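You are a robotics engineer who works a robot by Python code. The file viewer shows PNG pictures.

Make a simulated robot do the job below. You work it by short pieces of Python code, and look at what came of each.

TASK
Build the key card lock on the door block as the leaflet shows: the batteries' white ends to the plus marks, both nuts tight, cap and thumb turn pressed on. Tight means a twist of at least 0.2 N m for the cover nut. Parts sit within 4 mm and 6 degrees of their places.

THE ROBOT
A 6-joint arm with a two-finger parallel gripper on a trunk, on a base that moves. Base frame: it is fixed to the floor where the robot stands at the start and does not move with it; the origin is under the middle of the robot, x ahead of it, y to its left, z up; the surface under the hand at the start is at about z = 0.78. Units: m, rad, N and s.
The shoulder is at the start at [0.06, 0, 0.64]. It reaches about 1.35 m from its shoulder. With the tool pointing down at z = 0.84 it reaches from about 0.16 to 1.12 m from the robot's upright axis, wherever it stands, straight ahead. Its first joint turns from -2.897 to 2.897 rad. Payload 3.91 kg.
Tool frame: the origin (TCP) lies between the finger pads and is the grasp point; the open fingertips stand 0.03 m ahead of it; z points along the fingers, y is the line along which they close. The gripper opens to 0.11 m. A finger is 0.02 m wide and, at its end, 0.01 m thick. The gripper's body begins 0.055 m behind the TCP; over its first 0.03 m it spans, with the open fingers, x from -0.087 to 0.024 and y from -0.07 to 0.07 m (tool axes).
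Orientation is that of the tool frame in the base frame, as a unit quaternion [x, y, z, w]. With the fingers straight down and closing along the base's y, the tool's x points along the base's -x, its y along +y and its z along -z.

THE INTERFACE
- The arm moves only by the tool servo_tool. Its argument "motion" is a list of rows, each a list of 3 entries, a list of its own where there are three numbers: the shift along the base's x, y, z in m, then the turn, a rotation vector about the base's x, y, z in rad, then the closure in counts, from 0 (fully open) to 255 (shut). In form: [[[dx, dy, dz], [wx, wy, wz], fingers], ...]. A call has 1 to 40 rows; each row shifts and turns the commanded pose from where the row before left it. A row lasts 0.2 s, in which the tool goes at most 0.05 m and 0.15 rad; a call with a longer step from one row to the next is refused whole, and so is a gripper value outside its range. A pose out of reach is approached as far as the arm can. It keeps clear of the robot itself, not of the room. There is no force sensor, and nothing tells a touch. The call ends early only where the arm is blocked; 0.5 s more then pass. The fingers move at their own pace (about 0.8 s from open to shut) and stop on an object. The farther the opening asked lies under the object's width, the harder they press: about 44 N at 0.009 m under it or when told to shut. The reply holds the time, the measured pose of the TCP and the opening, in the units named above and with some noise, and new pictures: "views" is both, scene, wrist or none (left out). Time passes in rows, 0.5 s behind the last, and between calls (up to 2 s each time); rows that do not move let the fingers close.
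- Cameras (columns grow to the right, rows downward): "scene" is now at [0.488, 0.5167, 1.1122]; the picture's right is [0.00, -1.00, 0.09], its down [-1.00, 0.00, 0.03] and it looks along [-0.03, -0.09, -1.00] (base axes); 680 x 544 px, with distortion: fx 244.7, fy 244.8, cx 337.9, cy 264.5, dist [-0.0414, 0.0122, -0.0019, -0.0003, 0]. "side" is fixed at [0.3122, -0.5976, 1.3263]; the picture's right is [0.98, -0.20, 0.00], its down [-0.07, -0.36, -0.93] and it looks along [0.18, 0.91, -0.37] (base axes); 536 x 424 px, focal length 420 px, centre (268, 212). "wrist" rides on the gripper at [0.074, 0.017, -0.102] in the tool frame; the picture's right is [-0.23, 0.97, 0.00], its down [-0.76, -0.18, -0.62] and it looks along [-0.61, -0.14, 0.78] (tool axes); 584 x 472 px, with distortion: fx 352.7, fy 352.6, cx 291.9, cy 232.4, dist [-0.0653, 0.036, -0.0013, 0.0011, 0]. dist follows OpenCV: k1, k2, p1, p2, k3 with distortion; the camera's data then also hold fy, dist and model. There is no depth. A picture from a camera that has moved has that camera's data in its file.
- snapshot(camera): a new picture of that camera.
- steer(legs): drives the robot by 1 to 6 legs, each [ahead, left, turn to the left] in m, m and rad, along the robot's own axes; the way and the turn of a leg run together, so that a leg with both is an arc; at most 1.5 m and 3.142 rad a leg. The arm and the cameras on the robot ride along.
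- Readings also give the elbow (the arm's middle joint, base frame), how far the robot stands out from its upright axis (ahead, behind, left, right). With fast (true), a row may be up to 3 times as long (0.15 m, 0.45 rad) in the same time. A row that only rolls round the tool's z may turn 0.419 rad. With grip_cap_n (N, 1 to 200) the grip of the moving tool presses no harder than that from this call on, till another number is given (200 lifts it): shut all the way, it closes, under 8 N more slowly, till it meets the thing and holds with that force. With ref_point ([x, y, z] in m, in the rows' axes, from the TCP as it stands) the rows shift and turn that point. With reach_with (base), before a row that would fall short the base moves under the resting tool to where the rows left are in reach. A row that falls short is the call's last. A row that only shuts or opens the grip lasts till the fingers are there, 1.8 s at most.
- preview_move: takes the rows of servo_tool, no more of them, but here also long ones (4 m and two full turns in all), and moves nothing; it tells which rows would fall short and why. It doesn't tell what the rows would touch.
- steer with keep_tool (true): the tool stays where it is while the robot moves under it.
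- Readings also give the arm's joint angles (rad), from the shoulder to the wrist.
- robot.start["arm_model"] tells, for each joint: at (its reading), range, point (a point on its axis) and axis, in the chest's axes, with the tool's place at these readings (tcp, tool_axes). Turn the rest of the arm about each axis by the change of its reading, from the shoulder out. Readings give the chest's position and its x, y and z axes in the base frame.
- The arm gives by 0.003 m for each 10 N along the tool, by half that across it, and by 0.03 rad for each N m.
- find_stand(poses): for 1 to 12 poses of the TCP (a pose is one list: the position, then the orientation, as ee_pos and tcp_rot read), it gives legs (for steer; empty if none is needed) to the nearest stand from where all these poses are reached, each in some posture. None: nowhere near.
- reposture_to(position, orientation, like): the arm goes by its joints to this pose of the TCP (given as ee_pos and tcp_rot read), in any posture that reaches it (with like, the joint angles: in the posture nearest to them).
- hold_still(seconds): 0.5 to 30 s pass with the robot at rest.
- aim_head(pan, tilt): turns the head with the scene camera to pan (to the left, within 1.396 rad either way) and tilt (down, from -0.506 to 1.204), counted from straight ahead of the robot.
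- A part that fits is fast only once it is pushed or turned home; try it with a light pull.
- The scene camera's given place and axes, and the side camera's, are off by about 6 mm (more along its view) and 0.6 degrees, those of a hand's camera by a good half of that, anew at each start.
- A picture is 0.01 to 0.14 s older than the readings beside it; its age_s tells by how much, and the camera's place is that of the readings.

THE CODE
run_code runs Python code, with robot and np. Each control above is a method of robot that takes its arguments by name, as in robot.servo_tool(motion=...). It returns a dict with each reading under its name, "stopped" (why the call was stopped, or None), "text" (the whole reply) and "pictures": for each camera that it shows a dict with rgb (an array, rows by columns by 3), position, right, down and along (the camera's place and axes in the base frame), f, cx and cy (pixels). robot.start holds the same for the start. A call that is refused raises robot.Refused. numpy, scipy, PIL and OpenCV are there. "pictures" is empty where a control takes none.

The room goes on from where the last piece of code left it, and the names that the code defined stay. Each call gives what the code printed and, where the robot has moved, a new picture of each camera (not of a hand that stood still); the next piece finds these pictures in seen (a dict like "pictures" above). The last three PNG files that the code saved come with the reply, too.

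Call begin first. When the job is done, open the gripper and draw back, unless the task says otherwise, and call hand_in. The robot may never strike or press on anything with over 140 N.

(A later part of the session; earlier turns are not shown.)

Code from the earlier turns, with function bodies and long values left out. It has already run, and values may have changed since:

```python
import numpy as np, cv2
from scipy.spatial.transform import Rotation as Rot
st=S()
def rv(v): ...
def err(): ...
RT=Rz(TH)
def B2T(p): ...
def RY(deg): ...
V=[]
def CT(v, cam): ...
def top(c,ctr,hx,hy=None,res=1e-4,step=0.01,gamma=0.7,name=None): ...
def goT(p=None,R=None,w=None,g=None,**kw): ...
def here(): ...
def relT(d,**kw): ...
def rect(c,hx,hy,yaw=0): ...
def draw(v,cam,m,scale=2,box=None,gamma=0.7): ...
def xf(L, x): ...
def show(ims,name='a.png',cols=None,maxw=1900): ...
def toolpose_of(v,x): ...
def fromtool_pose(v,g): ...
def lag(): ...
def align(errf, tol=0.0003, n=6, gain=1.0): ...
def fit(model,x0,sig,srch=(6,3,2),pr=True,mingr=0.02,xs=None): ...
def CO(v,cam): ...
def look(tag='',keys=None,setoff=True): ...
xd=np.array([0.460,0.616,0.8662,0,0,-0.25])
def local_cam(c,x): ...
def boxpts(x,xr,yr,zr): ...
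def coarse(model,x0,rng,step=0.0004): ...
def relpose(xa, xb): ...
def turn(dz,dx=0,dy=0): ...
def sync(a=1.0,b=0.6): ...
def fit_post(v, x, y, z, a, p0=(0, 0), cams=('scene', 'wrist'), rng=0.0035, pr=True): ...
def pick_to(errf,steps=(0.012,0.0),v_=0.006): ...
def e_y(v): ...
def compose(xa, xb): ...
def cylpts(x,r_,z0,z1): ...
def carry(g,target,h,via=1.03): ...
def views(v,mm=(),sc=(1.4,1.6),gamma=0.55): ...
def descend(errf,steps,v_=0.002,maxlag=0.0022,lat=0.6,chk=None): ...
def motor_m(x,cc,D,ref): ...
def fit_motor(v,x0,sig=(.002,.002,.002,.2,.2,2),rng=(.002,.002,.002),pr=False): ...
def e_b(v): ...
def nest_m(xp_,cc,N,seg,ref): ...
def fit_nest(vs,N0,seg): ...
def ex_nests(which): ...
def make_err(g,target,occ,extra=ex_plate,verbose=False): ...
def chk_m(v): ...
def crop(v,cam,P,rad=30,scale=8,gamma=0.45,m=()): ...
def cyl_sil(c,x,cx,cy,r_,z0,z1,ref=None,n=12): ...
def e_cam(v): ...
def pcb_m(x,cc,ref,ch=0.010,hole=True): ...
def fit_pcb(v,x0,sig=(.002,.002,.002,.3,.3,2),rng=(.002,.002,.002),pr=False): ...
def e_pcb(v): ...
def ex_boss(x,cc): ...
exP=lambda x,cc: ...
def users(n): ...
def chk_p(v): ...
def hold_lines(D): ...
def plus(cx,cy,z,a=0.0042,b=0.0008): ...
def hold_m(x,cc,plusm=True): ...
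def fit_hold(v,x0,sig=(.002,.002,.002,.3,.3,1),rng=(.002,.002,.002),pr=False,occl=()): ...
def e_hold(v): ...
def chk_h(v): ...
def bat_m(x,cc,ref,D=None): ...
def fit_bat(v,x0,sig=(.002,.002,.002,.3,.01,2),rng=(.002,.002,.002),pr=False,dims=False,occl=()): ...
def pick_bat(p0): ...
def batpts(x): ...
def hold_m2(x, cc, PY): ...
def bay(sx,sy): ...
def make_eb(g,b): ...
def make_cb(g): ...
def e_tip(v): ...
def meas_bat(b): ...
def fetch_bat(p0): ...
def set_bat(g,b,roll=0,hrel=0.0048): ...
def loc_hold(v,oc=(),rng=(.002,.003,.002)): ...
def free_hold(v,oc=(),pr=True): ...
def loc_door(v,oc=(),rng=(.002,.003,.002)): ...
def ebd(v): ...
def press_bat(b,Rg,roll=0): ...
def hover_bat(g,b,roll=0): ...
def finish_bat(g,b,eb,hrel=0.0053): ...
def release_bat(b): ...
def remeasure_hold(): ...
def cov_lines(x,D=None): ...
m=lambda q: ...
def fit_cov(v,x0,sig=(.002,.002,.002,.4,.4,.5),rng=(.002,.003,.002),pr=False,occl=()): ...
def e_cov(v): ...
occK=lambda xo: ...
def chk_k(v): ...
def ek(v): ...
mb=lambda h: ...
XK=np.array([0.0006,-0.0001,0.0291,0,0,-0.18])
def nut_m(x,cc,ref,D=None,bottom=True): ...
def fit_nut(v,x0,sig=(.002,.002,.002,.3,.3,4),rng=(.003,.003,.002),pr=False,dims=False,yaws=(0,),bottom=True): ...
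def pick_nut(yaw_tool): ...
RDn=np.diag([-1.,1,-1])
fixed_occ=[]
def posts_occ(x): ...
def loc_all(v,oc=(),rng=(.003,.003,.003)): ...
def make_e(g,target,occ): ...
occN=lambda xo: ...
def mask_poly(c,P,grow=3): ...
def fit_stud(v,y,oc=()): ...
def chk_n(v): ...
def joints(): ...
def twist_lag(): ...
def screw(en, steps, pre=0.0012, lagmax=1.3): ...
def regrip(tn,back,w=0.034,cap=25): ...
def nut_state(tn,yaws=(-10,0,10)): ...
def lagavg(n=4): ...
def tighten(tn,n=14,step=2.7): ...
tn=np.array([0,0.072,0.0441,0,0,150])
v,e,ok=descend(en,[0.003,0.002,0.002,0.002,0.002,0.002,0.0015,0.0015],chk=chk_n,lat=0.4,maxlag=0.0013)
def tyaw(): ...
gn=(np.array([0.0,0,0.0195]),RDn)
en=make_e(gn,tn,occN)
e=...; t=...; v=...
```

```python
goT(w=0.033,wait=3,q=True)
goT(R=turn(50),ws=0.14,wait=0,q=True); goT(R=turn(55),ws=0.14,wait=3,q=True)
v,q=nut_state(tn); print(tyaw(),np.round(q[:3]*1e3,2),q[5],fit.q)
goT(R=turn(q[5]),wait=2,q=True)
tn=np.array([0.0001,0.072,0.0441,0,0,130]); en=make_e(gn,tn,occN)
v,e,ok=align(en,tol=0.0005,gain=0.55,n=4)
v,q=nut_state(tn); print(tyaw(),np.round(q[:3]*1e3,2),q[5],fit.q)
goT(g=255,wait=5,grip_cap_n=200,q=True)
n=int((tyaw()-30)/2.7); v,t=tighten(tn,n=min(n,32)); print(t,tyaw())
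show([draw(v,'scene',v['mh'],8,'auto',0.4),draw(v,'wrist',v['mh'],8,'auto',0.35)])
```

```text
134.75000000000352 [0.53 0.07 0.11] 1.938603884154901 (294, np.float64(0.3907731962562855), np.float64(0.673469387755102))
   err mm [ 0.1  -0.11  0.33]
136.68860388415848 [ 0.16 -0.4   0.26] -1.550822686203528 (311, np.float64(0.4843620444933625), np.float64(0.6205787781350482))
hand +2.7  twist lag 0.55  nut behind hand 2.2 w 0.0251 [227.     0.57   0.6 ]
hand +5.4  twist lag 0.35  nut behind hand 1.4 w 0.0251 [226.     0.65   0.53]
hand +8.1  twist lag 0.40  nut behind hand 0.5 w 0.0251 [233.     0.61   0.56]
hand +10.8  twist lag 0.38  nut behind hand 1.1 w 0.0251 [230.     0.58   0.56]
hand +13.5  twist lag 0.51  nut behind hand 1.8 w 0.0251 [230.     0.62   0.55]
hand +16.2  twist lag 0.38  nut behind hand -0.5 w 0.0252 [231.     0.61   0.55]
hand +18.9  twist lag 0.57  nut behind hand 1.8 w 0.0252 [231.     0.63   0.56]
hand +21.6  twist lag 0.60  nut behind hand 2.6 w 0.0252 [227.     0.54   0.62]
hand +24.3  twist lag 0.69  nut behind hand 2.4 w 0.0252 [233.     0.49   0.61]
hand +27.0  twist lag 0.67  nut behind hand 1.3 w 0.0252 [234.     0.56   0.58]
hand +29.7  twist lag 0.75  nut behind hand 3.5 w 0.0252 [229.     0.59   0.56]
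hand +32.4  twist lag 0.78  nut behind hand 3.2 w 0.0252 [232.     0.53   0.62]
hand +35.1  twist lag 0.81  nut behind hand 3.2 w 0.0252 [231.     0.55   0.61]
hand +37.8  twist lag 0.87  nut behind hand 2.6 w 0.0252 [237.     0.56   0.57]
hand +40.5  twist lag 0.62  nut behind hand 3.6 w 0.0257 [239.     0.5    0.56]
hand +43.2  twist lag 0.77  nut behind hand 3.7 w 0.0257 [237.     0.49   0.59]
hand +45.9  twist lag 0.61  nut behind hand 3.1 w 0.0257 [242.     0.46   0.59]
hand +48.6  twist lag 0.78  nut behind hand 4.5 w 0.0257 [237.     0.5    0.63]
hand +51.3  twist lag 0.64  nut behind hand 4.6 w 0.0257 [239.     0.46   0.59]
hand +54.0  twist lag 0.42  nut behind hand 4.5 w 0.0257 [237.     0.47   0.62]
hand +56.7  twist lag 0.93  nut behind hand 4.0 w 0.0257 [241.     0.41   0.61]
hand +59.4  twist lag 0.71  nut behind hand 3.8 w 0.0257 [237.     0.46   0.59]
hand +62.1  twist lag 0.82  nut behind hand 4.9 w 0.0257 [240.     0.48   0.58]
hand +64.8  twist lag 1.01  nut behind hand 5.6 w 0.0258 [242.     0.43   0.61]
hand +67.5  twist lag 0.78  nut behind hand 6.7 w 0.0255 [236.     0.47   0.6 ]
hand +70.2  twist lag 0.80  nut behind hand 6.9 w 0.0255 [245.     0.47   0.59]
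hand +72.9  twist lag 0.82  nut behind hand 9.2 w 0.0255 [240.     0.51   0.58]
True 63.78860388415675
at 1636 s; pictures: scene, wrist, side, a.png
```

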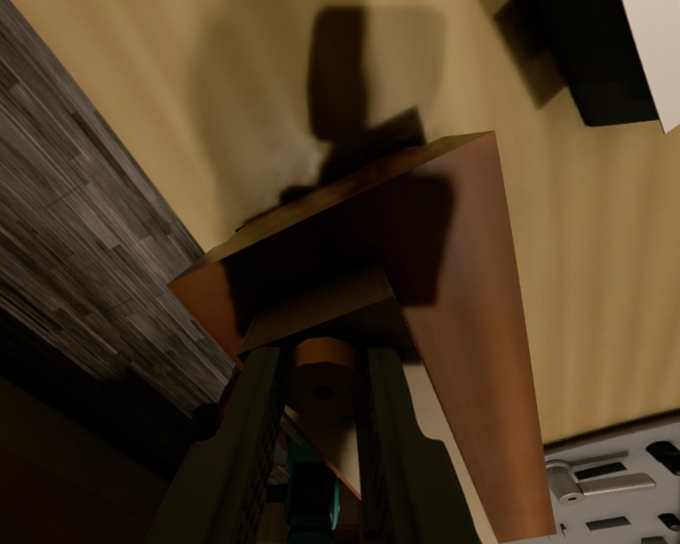

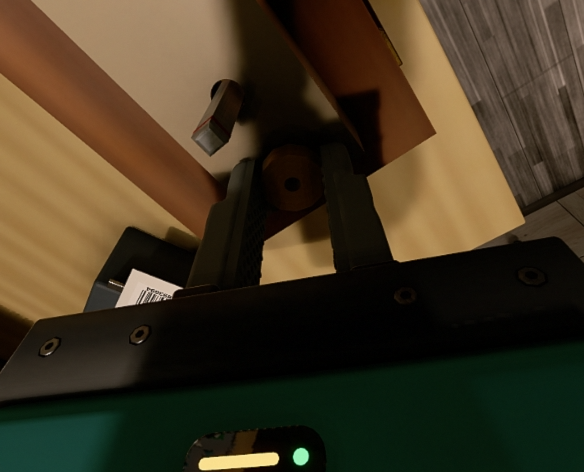

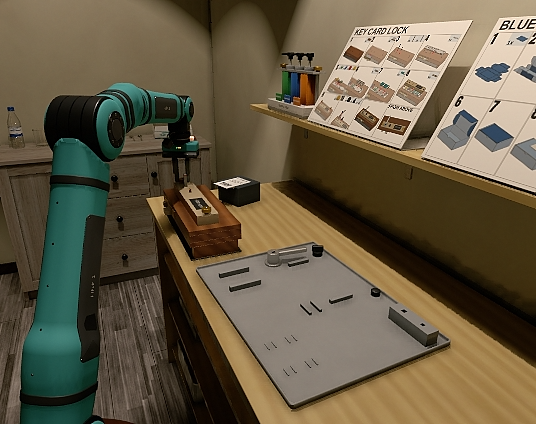

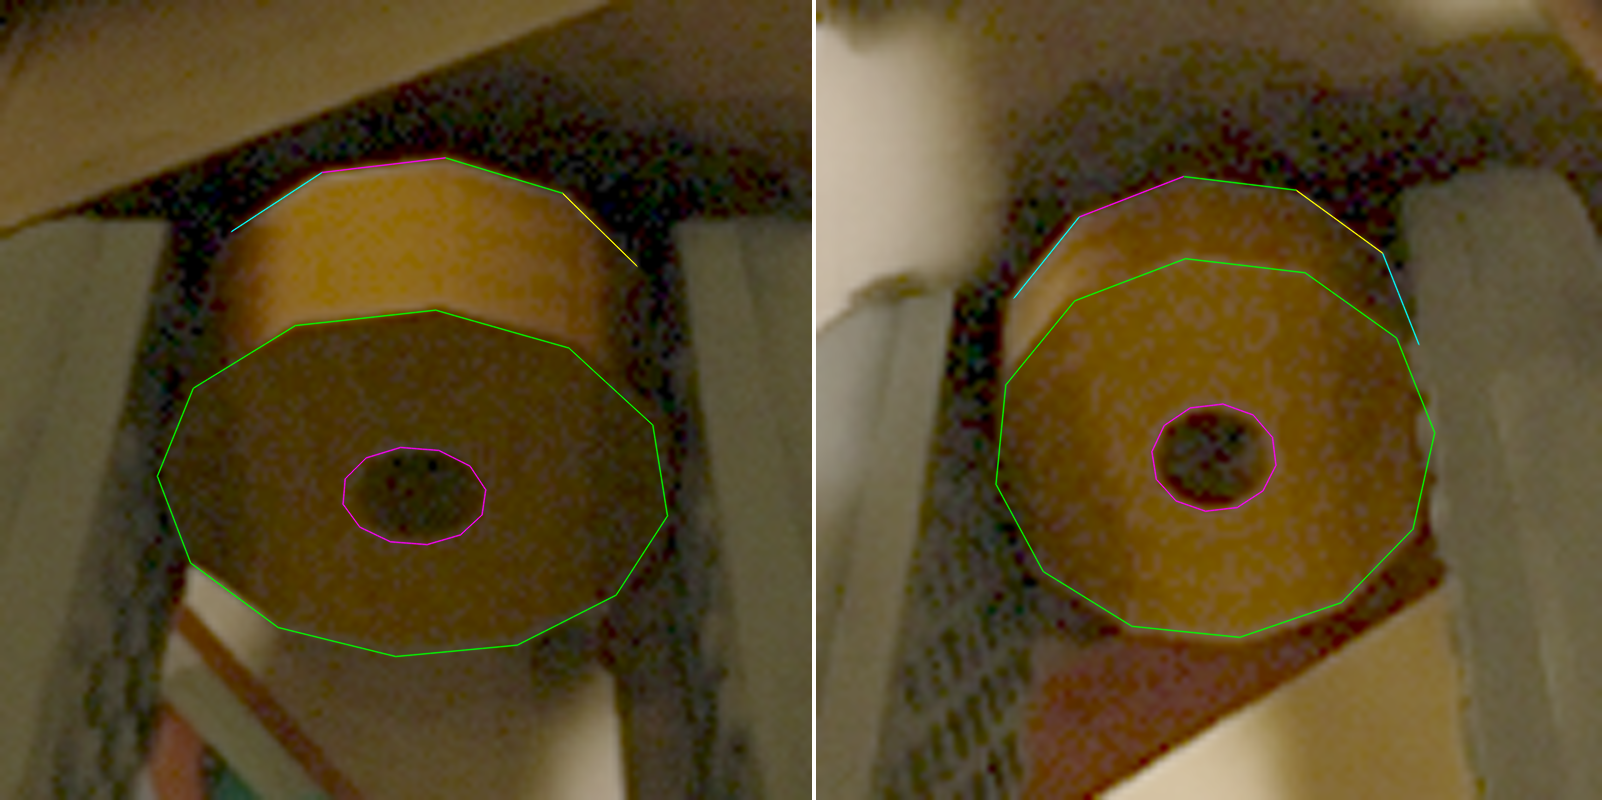

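```python
goT(R=turn(0.8),wait=1,q=True)
goT(w=0.034,wait=3,q=True)
relT([0,0,0.055],v=0.007,wait=1,q=True)
fixed_occ.append(cylpts(np.array([0,0.072,0.0441,0,0,0]),0.0136,0,-0.015))
goT([0.46,0.655,0.995],RY(0),w=0.07,v=0.015,ws=0.12,wait=0,q=True)
goT([0.46,0.63,0.985],RY(-90),v=0.015,ws=0.12,wait=3,q=True)
v=look(); x=loc_all(v); print(v['fq'])
r1,m1=fit_post(v,x,0.032,0.0715,0.004); r2,m2=fit_post(v,x,-0.032,0.041,0.003)
xk,m3=fit_cov(v,compose(x,XK),occl=posts_occ(x)); print('cover',np.round(relpose(xk,x)*[1e3,1e3,1e3,1,1,1],2))
xn,m4=fit_nut(v,compose(x,tn),yaws=(-10,0,10)); print('nut',np.round(relpose(xn,x)*[1e3,1e3,1e3,1,1,1],2))
show([draw(v,'scene',m1+m2,6,'auto',0.5),draw(v,'wrist',m1+m2,6,'auto',0.5)],'b.png')
goT([0.47,0.60,1.03],v=0.02,wait=0,q=True)
goT([0.60,0.27,1.0],RY(-5),v=0.035,ws=0.12,wait=0,q=True,w=0.05)
goT([0.61,0.25,0.92],v=0.03,wait=1,q=True); sync()
goT([0.61,0.25,0.885],v=0.015,wait=3)
vL1=v=look()
show([top(CT(v,cam),[0.635,0.247,0.8185],0.065,0.04,res=1.5e-4,gamma=0.6) for cam in ('scene','wrist')])
```

```text
(743, np.float64(0.10743520659178546), np.float64(0.9205921938088829))
post top [ 0.21  0.28 71.1 ] [ 0.5  0.1 -1.6] [132.     0.23   0.84]
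post top [-0.36 -0.38 40.85] [-1.   0.8  9.3] [109.     0.46   0.65]
cover [ 0.6  -0.14 29.03  0.01  0.05 -0.18]
nut [ -0.31  71.79  44.43   0.01  -0.04 134.55]
t 1653.7 cmd [610. 250. 885.] meas [611.7 250.5 885. ] deg [-0.07 -0.01 -0.  ] w 0.0495
at 1654 s; pictures: scene, wrist, side, b.png, a.png
```

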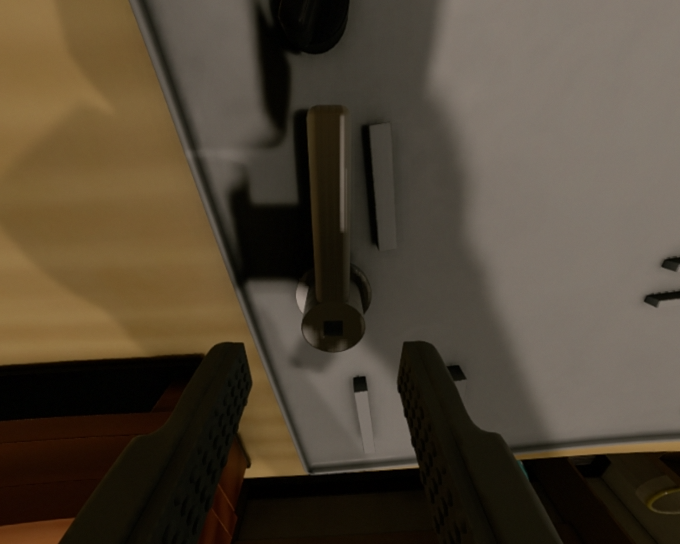

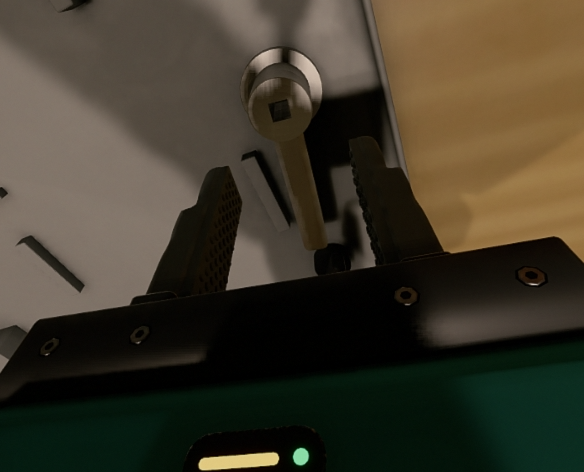

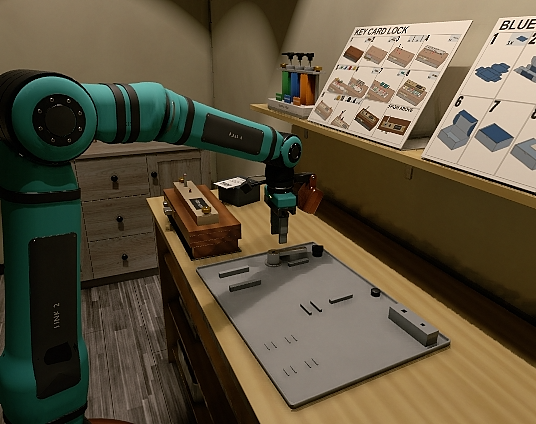

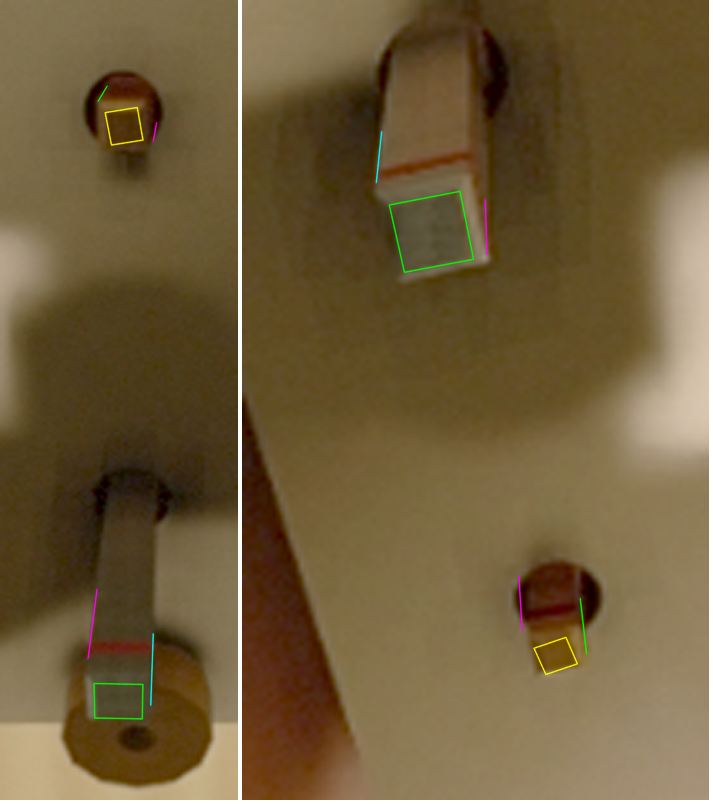

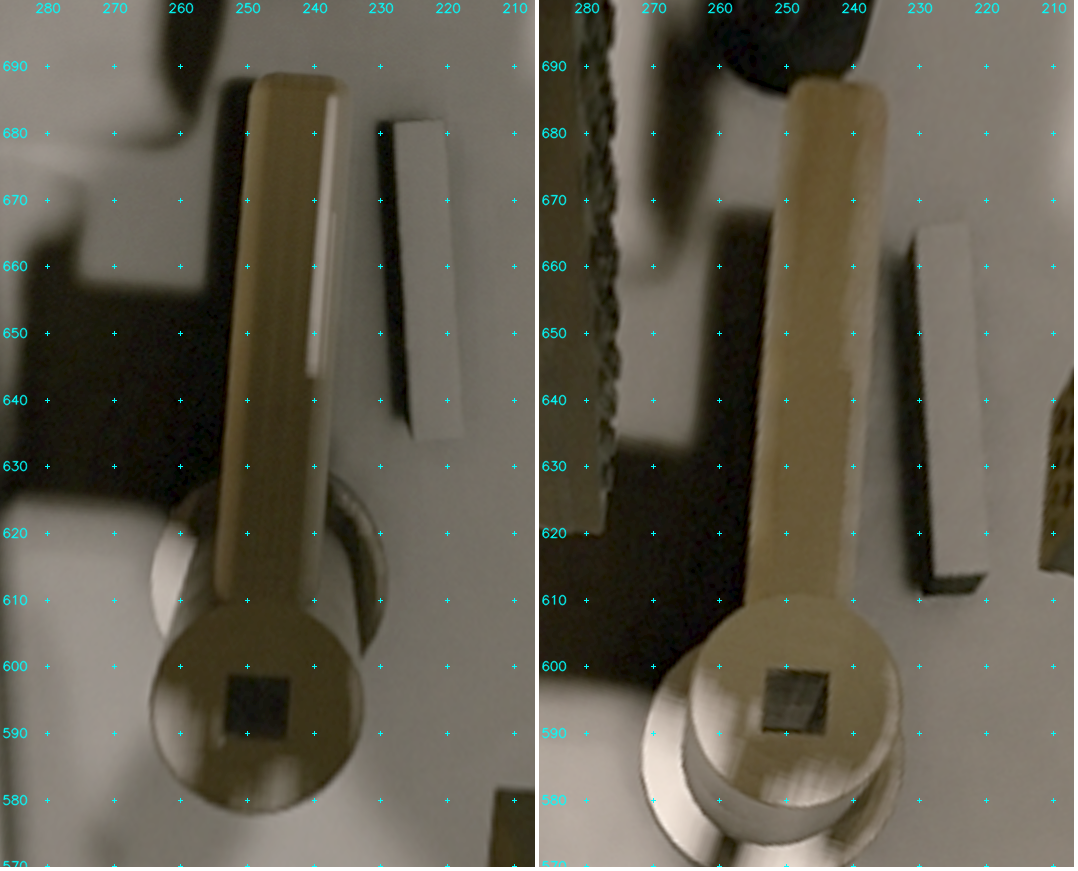

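```python
LD=np.array([0.016,0.00475,0.0078,-0.002,0.094,0.0225,-0.029])
def lev_m(x,cc,ref,D=None):
    r_,a,w,za,le,rf,zf=LD if D is None else D; out=[]
    for c in cc:
        t=np.radians(np.linspace(35,325,28)); out.append((c,xf(np.c_[r_*np.cos(t),r_*np.sin(t),0*t],x))); out.append((c,xf(rect([0,0,0],a,a),x)))
        for s_ in (1,-1): out.append((c,xf([[xx,s_*w,za] for xx in np.linspace(0.026,0.088,4)],x)))
        out.append((c,xf([[le,.005,za],[le,-.005,za]],x)))
        C=local_cam(c,ref); th=np.arctan2(C[1],C[0])
        for s_ in (1,-1):
            t=th+s_*np.linspace(0.7,1.5,6); out.append((c,xf(np.c_[rf*np.cos(t),rf*np.sin(t),zf+0*t],x)))
    return out
def fit_lev(v,x0,sig=(.002,.002,.002,.3,.3,2),rng=(.003,.003,.002),pr=False,dims=False):
    cc=[CO(v,cam) for cam in ('scene','wrist')]; m=lambda x:lev_m(x[:6],cc,x0,x[6:] if dims else None)
    x=coarse(m,np.r_[x0,LD if dims else []],rng,0.0005); x=fit(m,x,list(sig)+([.0005,.0003,.0005,.001,.002,.002,.003] if dims else []),srch=(4,3,2,2),pr=pr); return x,m(x)
goT([0.621,0.2468,0.872],RY(-4),v=0.01,wait=3,w=0.03)
v=look(); x,mm=fit_lev(v,np.array([0.5945,0.2487,0.8192,0,0,-4]),pr=True,dims=True)
show([draw(v,'scene',mm,8,'auto',0.5),draw(v,'wrist',mm,8,'auto',0.5)])
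```

```text
t 1655.1 cmd [621.  246.8 872. ] meas [622.8 249.7 872.1] deg [-0.24 -0.08  0.02] w 0.0306
fit n 743 med px 0.22 inl 0.83 x [ 0.5943  0.2478  0.8195  0.3543  0.0773 -4.1113  0.0158  0.0048  0.0083 -0.0063  0.0939  0.0228 -0.0295]
at 1655 s; pictures: scene, wrist, side, a.png
```

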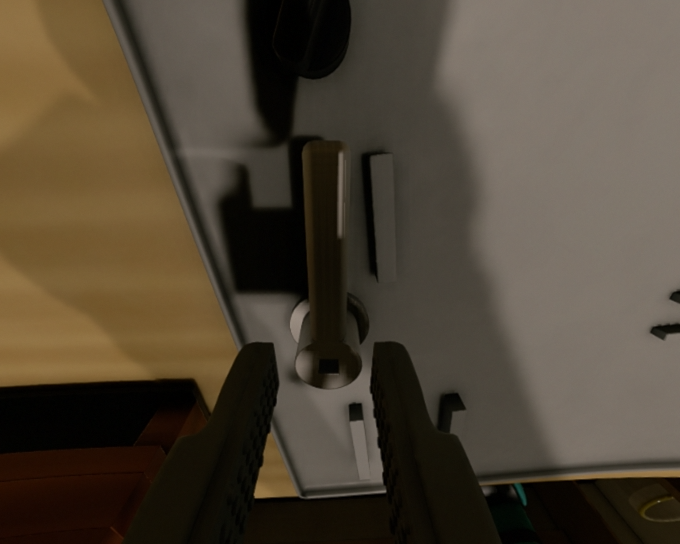

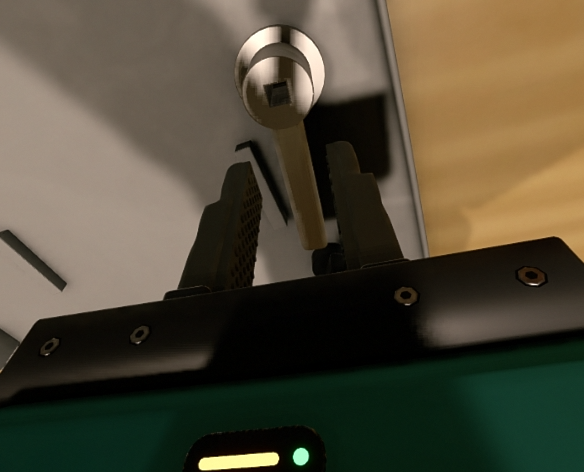

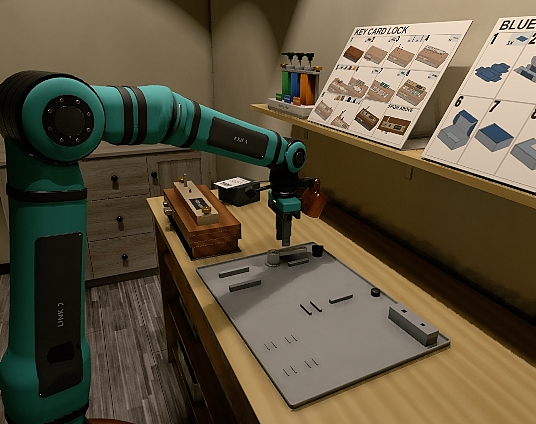

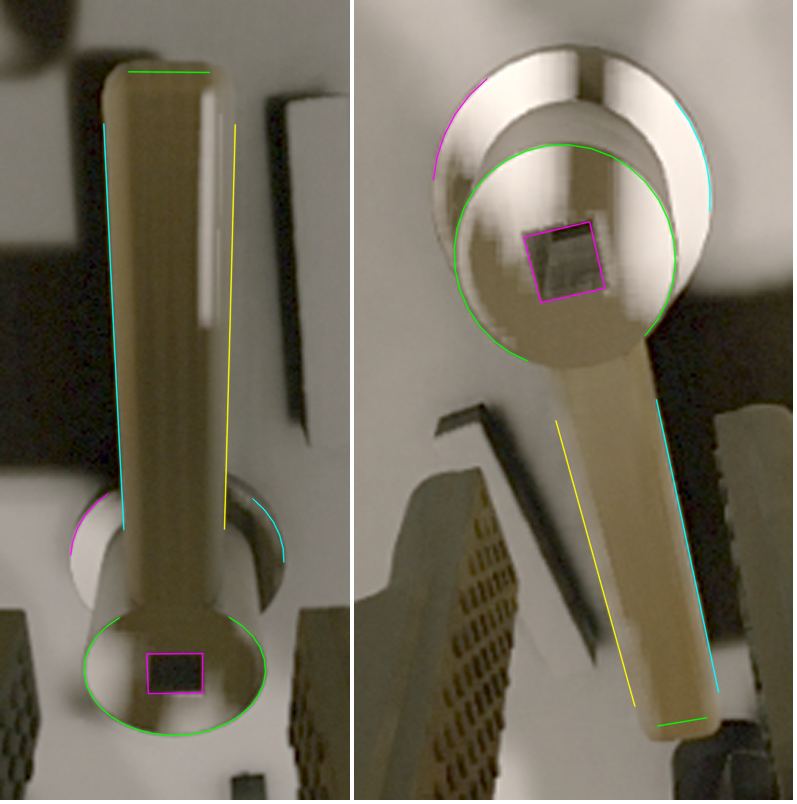

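```python
LD=np.array([0.0158,0.0048,0.008,-0.003,0.095,0.0228,-0.0295]); st.xl=x[:6].copy()
gl=np.array([0.027,0,0.0293-0.0125])
def e_lev(v):
    x,mm=fit_lev(v,np.r_[st.xl[:3],0,0,-4.1],pr=True); st.xl=x; v['mm']=mm; return xf([gl],np.r_[x[:3],0,0,x[5]])[0]-B2T(v['p'])
goT(R=RY(-4.1),w=0.026,wait=2,q=True)
v,e=pick_to(e_lev,steps=(0.017,0.0))
if abs(e[1])>0.0006: relT([e[0]*.6,e[1]*.6,0],wait=1,q=True); v=look(); print(e_lev(v)*1e3)
g0=toolpose_of(v,np.r_[st.xl[:3],0,0,st.xl[5]])
goT(g=255,wait=4,grip_cap_n=200)
relT([0,0,0.010],v=0.003,wait=1,q=True); relT([0,0,0.035],v=0.01,wait=2)
v=look(); x,mm=fit_lev(v,fromtool_pose(v,g0),sig=(.002,.002,.002,1.5,1.5,1),pr=True); gv=toolpose_of(v,x)
print(g0[0],gv[0],np.degrees(Rot.from_matrix(gv[1]@g0[1].T).as_rotvec()))
show([draw(v,'scene',mm,8,'auto',0.5),draw(v,'wrist',mm,8,'auto',0.5)])
```

```text
fit n 699 med px 0.34 inl 0.73 x [ 0.5944  0.2481  0.8199  0.2573  0.1331 -4.1474]
   err [  0.3  -0.6 -35.3]
fit n 625 med px 0.32 inl 0.77 x [ 0.5956  0.2484  0.8193  0.2518  0.3988 -4.2865]
   err [  1.2   0.3 -17.6]
fit n 589 med px 0.37 inl 0.75 x [ 0.5957  0.2485  0.8197  0.2096  0.405  -4.3024]
   err [0.1 0.  0.4]
t 1660.8 cmd [622.6 246.4 836.1] meas [623.3 246.8 835.9] deg [-0.19  0.26  0.12] w 0.0148
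t 1663.2 cmd [622.6 246.4 881.1] meas [623.5 246.9 879.2] deg [-0.21  0.15  0.12] w 0.0148
fit n 419 med px 0.33 inl 0.81 x [ 0.5952  0.248   0.8647  0.6303  0.5884 -4.1811]
[0.0269 0.0003 0.0164] [ 0.0274 -0.0003  0.0164] [-0.4808  0.3869 -0.1238]
at 1664 s; pictures: scene, wrist, side, a.png
```

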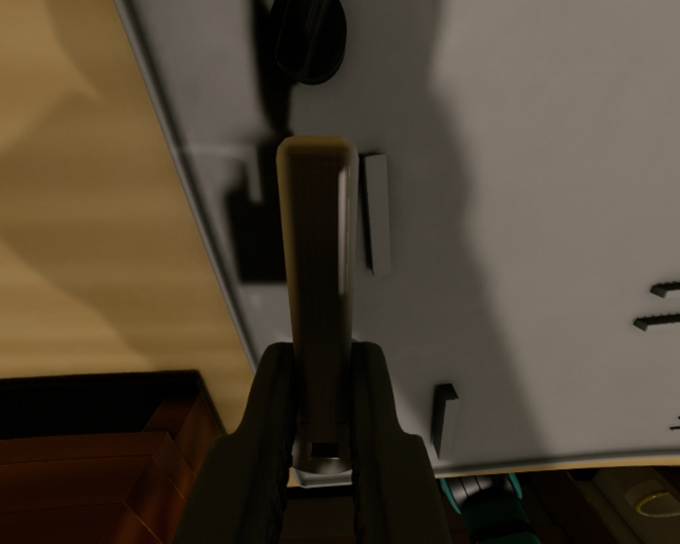

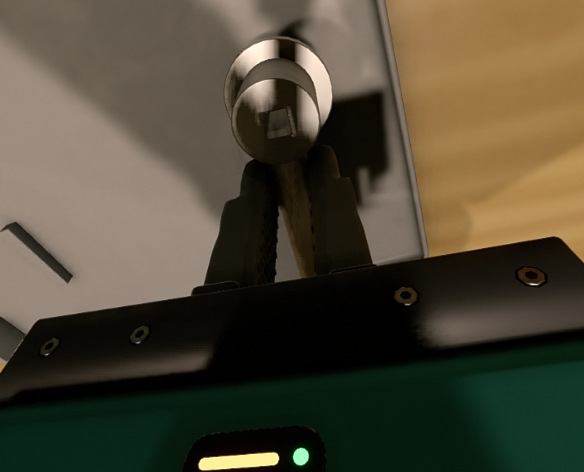

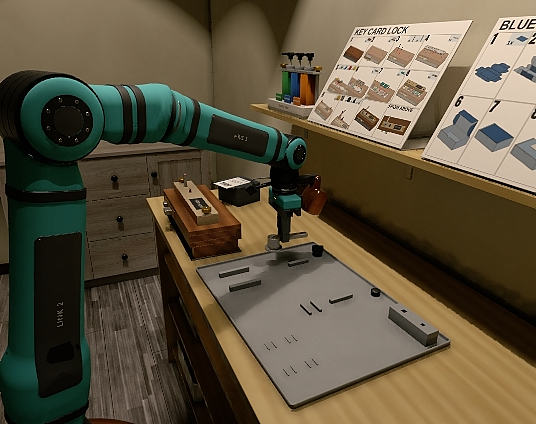

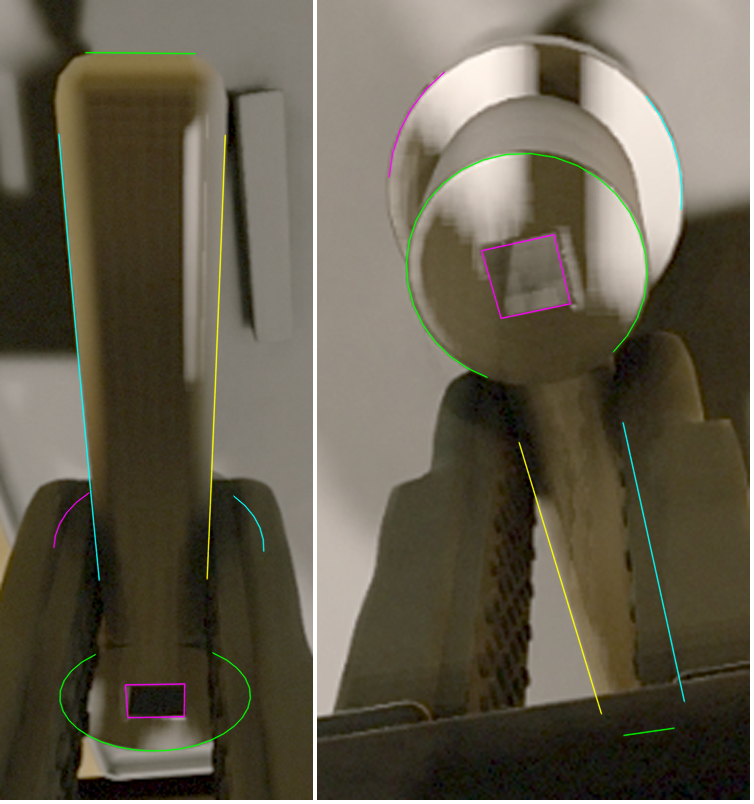

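```python
gv=(np.array([0.0272,-0.0001,0.0164]),rv(np.radians([-0.2,0.1,-0.05]))@g0[1])
tl_=np.array([0.0001,0.0322,0.0626,0,0,-0.5])
occL=lambda xo:[cylpts(xo,0.016,0,-0.030),cylpts(xo,0.023,-0.029,-0.034),boxpts(xo,(0,.096),(-.0085,.0085),(0,-.013))]
carry(gv,tl_,0.066,via=1.04)
el=make_e(gv,tl_,occL)
v,e,ok=align(el,tol=0.0008,gain=0.7); print(v['fq'],np.round(v['rel'][3:],2))
x,m2=fit_lev(v,v['xo'],sig=(.002,.002,.002,1.5,1.5,1),pr=True); print(np.round(relpose(x,v['xo'])*[1e3,1e3,1e3,1,1,1],2))
views(v,m2)
```

```text
t 1669.8 cmd [ 487.4  648.2 1011.3] meas [ 486.7  647.4 1013.2] deg [-0.17 -0.08 -0.05] w 0.0148
   err mm [  2.64   2.27 -66.16]
   err mm [  0.51   0.81 -66.31]
   err mm [  0.33  -0.03 -66.3 ]
(930, np.float64(0.10534851010009283), np.float64(0.9731182795698925)) [-0.38 -0.16  0.09]
fit n 422 med px 0.4 inl 0.83 x [ 0.4621  0.6502  0.9947  0.0693  0.2887 -0.6938]
[-0.39 -0.1  -0.05  0.23  0.37  0.11]
at 1672 s; pictures: scene, wrist, side, a.png
```

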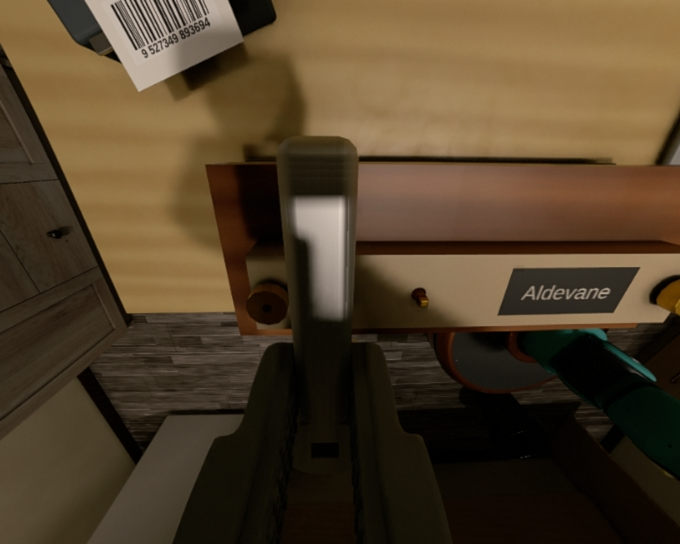

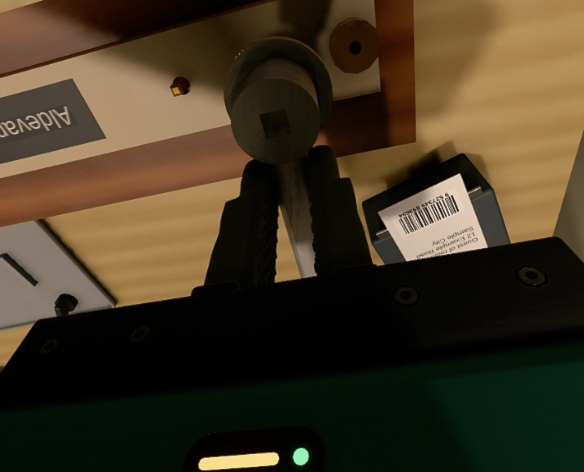

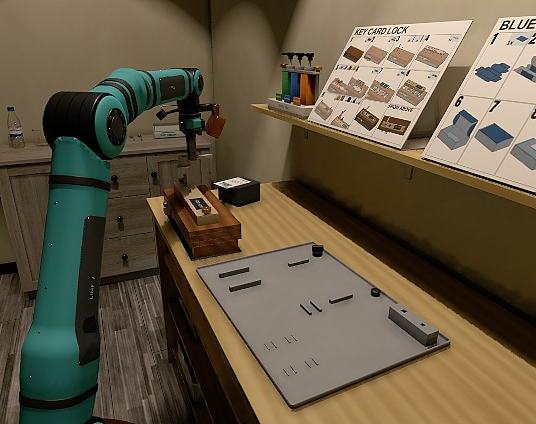

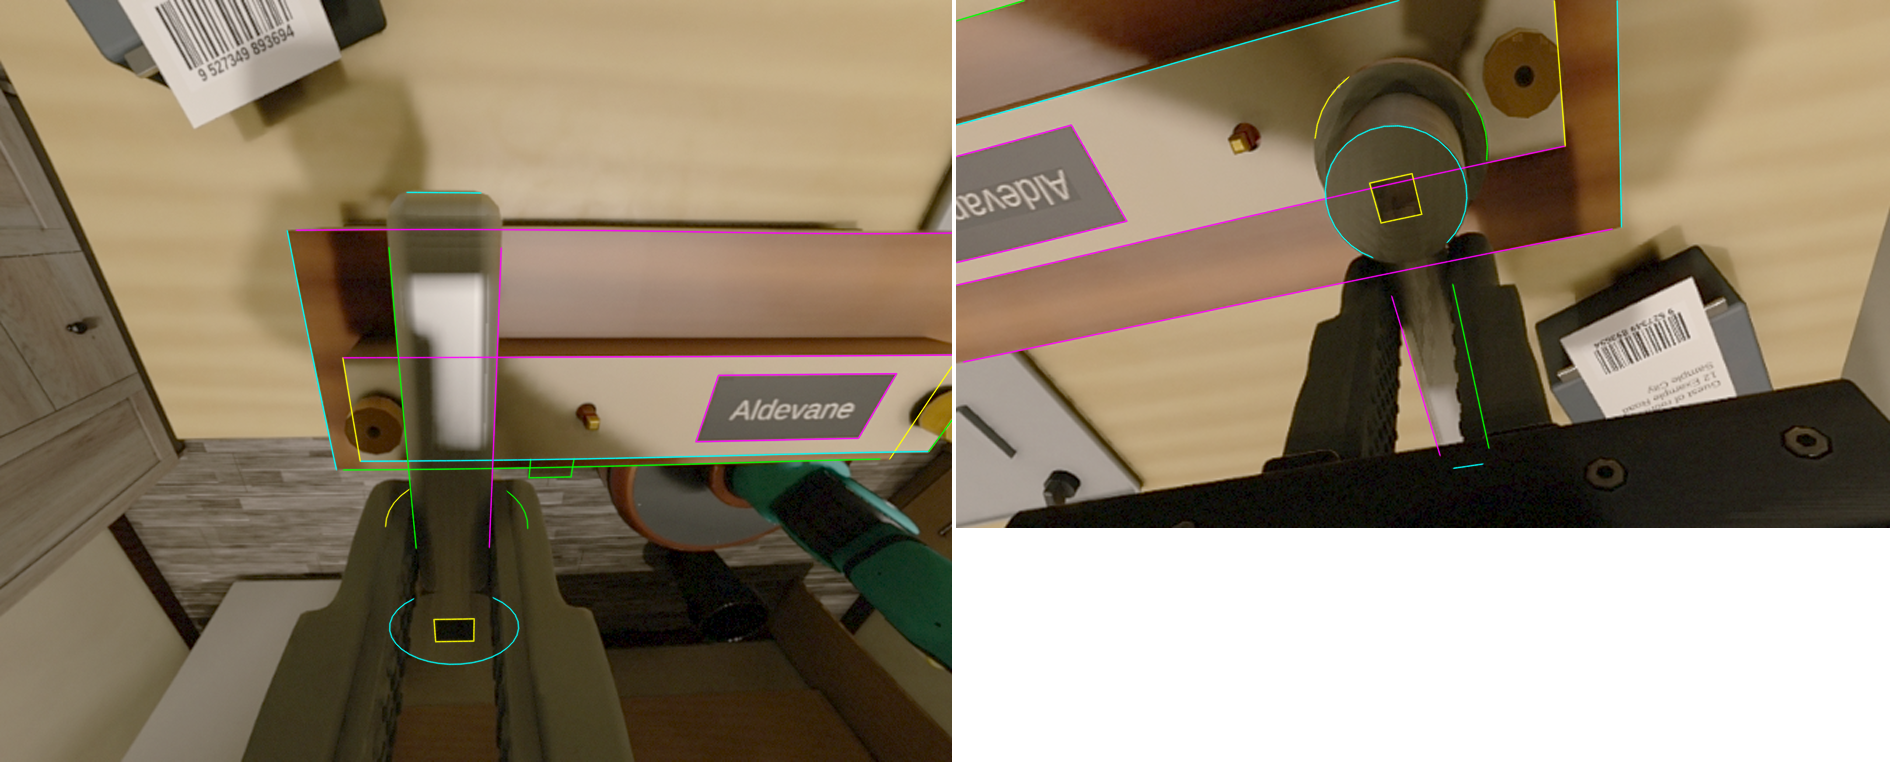

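```python
gv=(gv[0]+[0.0003,0,0],gv[1]); el=make_e(gv,tl_,occL)
def chk_l(v):
    x0=fromtool_pose(v,gv); x,mm=fit_lev(v,x0,sig=(.001,.001,.002,2,2,1),rng=(0,0,.002)); q=relpose(x,x0); v['mh']=mm
    bad=abs(q[2])>0.001 or max(abs(q[3:5]))>1.8
    if bad: print('      in hand',np.round(q[:3]*1e3,1),np.round(q[3:],1))
    return not bad
v,e,ok=descend(el,[0.012,0.008])
v,e,ok=align(el,tol=0.0004,gain=0.55)
v,e,ok=descend(el,[0.003,0.002,0.002,0.002,0.003],chk=chk_l,lat=0.4,maxlag=0.0018)
if ok: v,e,ok=descend(el,[0.005,0.006,0.006,0.006,0.004],chk=chk_l,lat=0.5,maxlag=0.002)
if ok: v,e,ok=descend(el,[0.003,0.002,0.002,0.0015],chk=chk_l,lat=0.4,maxlag=0.0015)
views(v,v.get('mh',[]))
```

```text
down 12.0: err mm [  0.1   -0.41 -54.59] lag 0.2 w 0.0148
   down 8.0: err mm [  1.19  -0.58 -47.28] lag 0.8 w 0.0148
   err mm [  1.17  -0.58 -47.25]
   err mm [ -0.02  -0.36 -47.3 ]
   down 3.0: err mm [ -0.33   0.1  -43.35] lag -1.0 w 0.0148
   down 2.0: err mm [ -0.51   0.31 -41.15] lag -0.7 w 0.0148
   down 2.0: err mm [  0.35   0.53 -40.23] lag 0.7 w 0.0148
   down 2.0: err mm [  0.38   1.63 -38.06] lag 0.2 w 0.0148
   q [601.     0.49   0.64]
   down 3.0: err mm [ -1.73  -2.15 -30.93] lag -4.0 w 0.0148
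   q [588.     0.39   0.62]
   q [527.     0.42   0.61]
   down 5.0: err mm [ -4.03  -2.44 -18.43] lag -4.2 w 0.0148
   q [472.     0.51   0.6 ]
   down 6.0: err mm [-3.56 -1.29 -9.54] lag -5.0 w 0.0148
   q [407.     0.42   0.63]
   down 6.0: err mm [-6.46 -1.86 -1.65] lag -4.4 w 0.0148
   q [373.    0.5   0.6]
   down 6.0: err mm [-6.64 -1.23  4.63] lag -2.5 w 0.0148
   q [348.     0.41   0.64]
   down 4.0: err mm [-5.78 -1.27  6.09] lag 1.3 w 0.0148
   q [371.     0.35   0.65]
   q [344.     0.49   0.61]
   down 3.0: err mm [-6.06 -2.01  9.22] lag 3.1 w 0.0148
   BLOCKED
at 1693 s; pictures: scene, wrist, side, a.png
```

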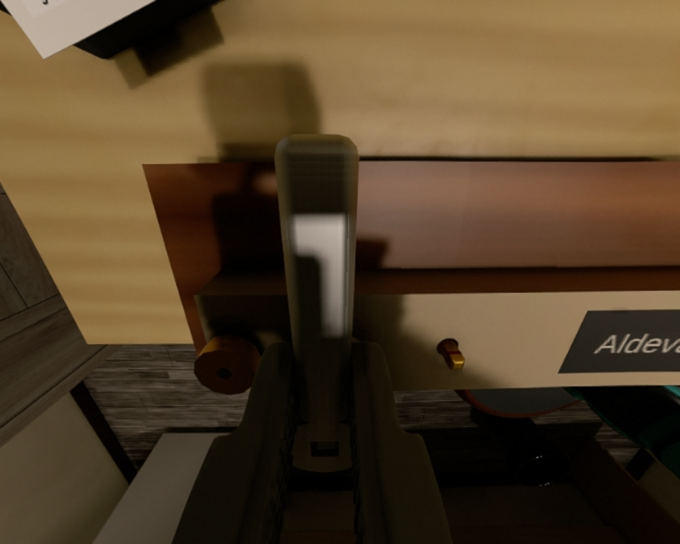

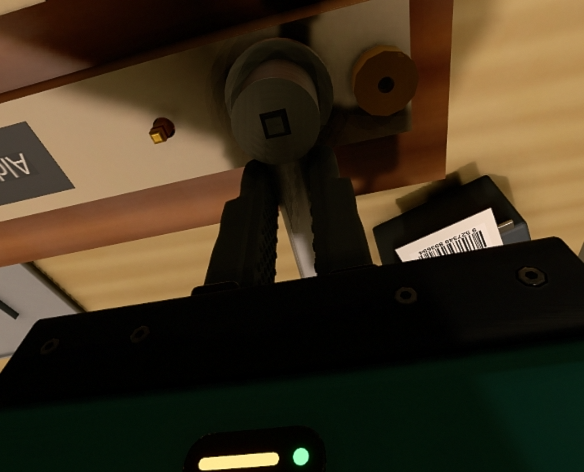

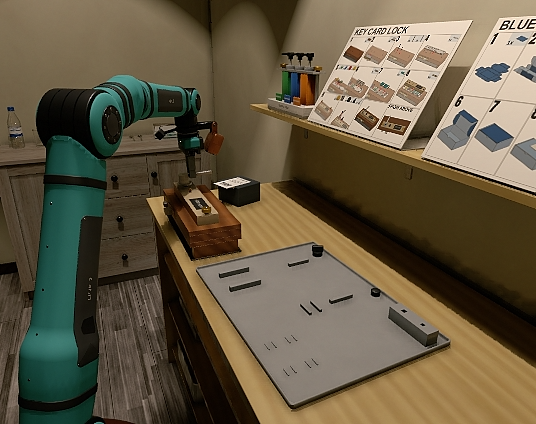

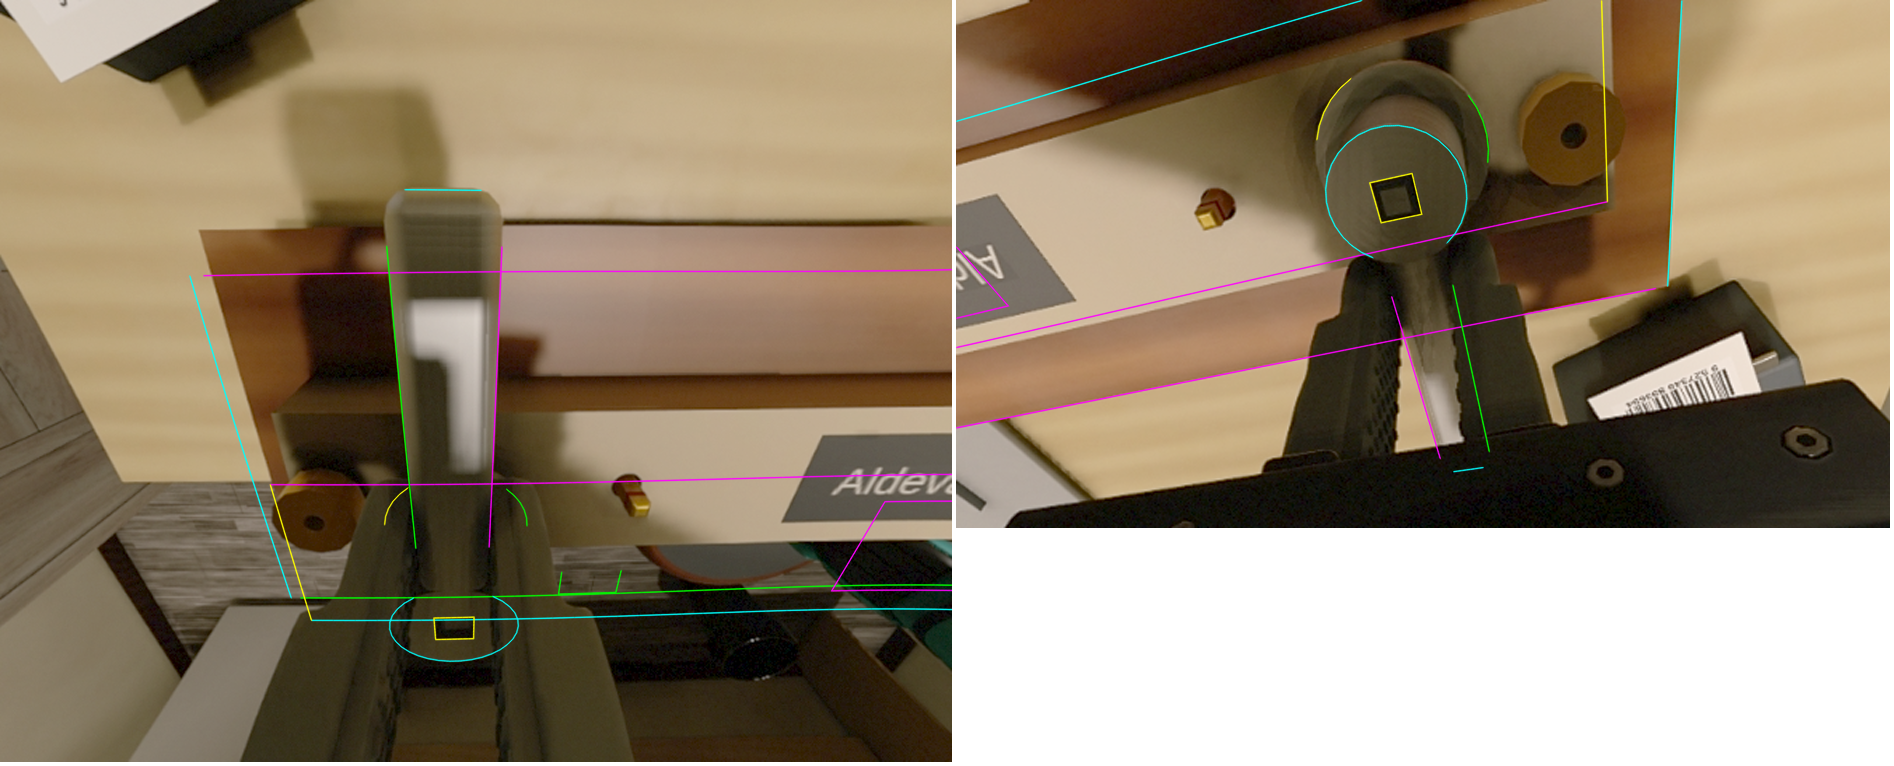

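```python
print('cmd',np.round(here()*1e3,1),'lag',np.round(lag()*1e3,1),'rot',np.round(np.degrees(B2T(err()[1])),2))
for q in V[-16:]:
    print(np.round(B2T(q['p'])*1e3,1), np.round((B2T(q['mp'])-B2T(q['p']))*1e3,1) if 'mp' in q else [k for k in q if k not in('scene','wrist')], np.round(q['xd'][:3]*1e3,1) if 'xd' in q else '')
v=V[-1]; xo=fromtool_pose(v,gv)
st.xd=np.r_[xo[:3]-[0,0.0322,0.0626+0.008],xd[3:]]
x=loc_all(v,occL(xo),rng=(.005,.005,.008)); print(v['fq'],np.round(x,4)); print('lever rel. target',np.round(relpose(xo,compose(x,tl_))*[1e3,1e3,1e3,1,1,1],2))
views(v)
```

```text
cmd [475.8 644.1 949.3] lag [ 6.  -0.2  7.8] rot [ 0.65 -2.13 -0.27]
[490.  650.1 991.3] [-2.3 -0.4  3. ] [463.4 617.5 864.8]
[490.7 649.8 991.3] [-2.3  0.9  2.6] [462.8 617.4 864.8]
[490.7 649.8 991.3] [-2.3  0.9  2.6] [462.8 617.4 864.7]
[490.7 649.7 988.3] [-1.2 -0.1  1.9] [462.5 617.7 865.7]
[490.5 649.7 986.3] [-0.9 -0.6  2.2] [462.1 618.  865.9]
[490.3 649.8 984.3] [-1.7 -1.9  3.4] [462.8 618.3 864.8]
[490.5 650.1 982.3] [-1.6 -0.2  1.5] [462.7 619.1 865.2]
[490.6 650.7 979.3] [-1.2 -0.1  2.4] [460.5 616.1 869.3]
[490.6 650.7 979.3] [-1.2 -0.1  2.5] [457.9 613.8 872.5]
[488.1 648.4 974.3] [-0.7 -0.3  1.9] [455.8 614.1 876.5]
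[486.1 647.2 968.3] [-3.4 -1.   3.1] [454.  613.7 879.6]
[484.3 646.6 962.3] [-0.9 -0.6  3.3] [450.1 612.8 881.1]
[481.1 645.6 956.3] [ 2.2 -1.9  4.9] [446.4 612.4 881.2]
[477.8 645.  952.3] [ 6.1 -1.3  7.4] [444.4 612.1 878.2]
[477.8 645.  952.3] [ 6.  -1.2  7.3] [445.6 610.9 881.5]
[475.8 644.1 949.3] [ 6.  -0.2  7.8] [442.  610.5 878.2]
(685, np.float64(0.13346822864353095), np.float64(0.981021897810219)) [ 0.4549  0.6173  0.8596  0.175  -0.0411 -0.1781]
lever rel. target [-6.04 -5.    9.54  0.5  -2.08 -0.33]
at 1693 s; pictures: a.png
```

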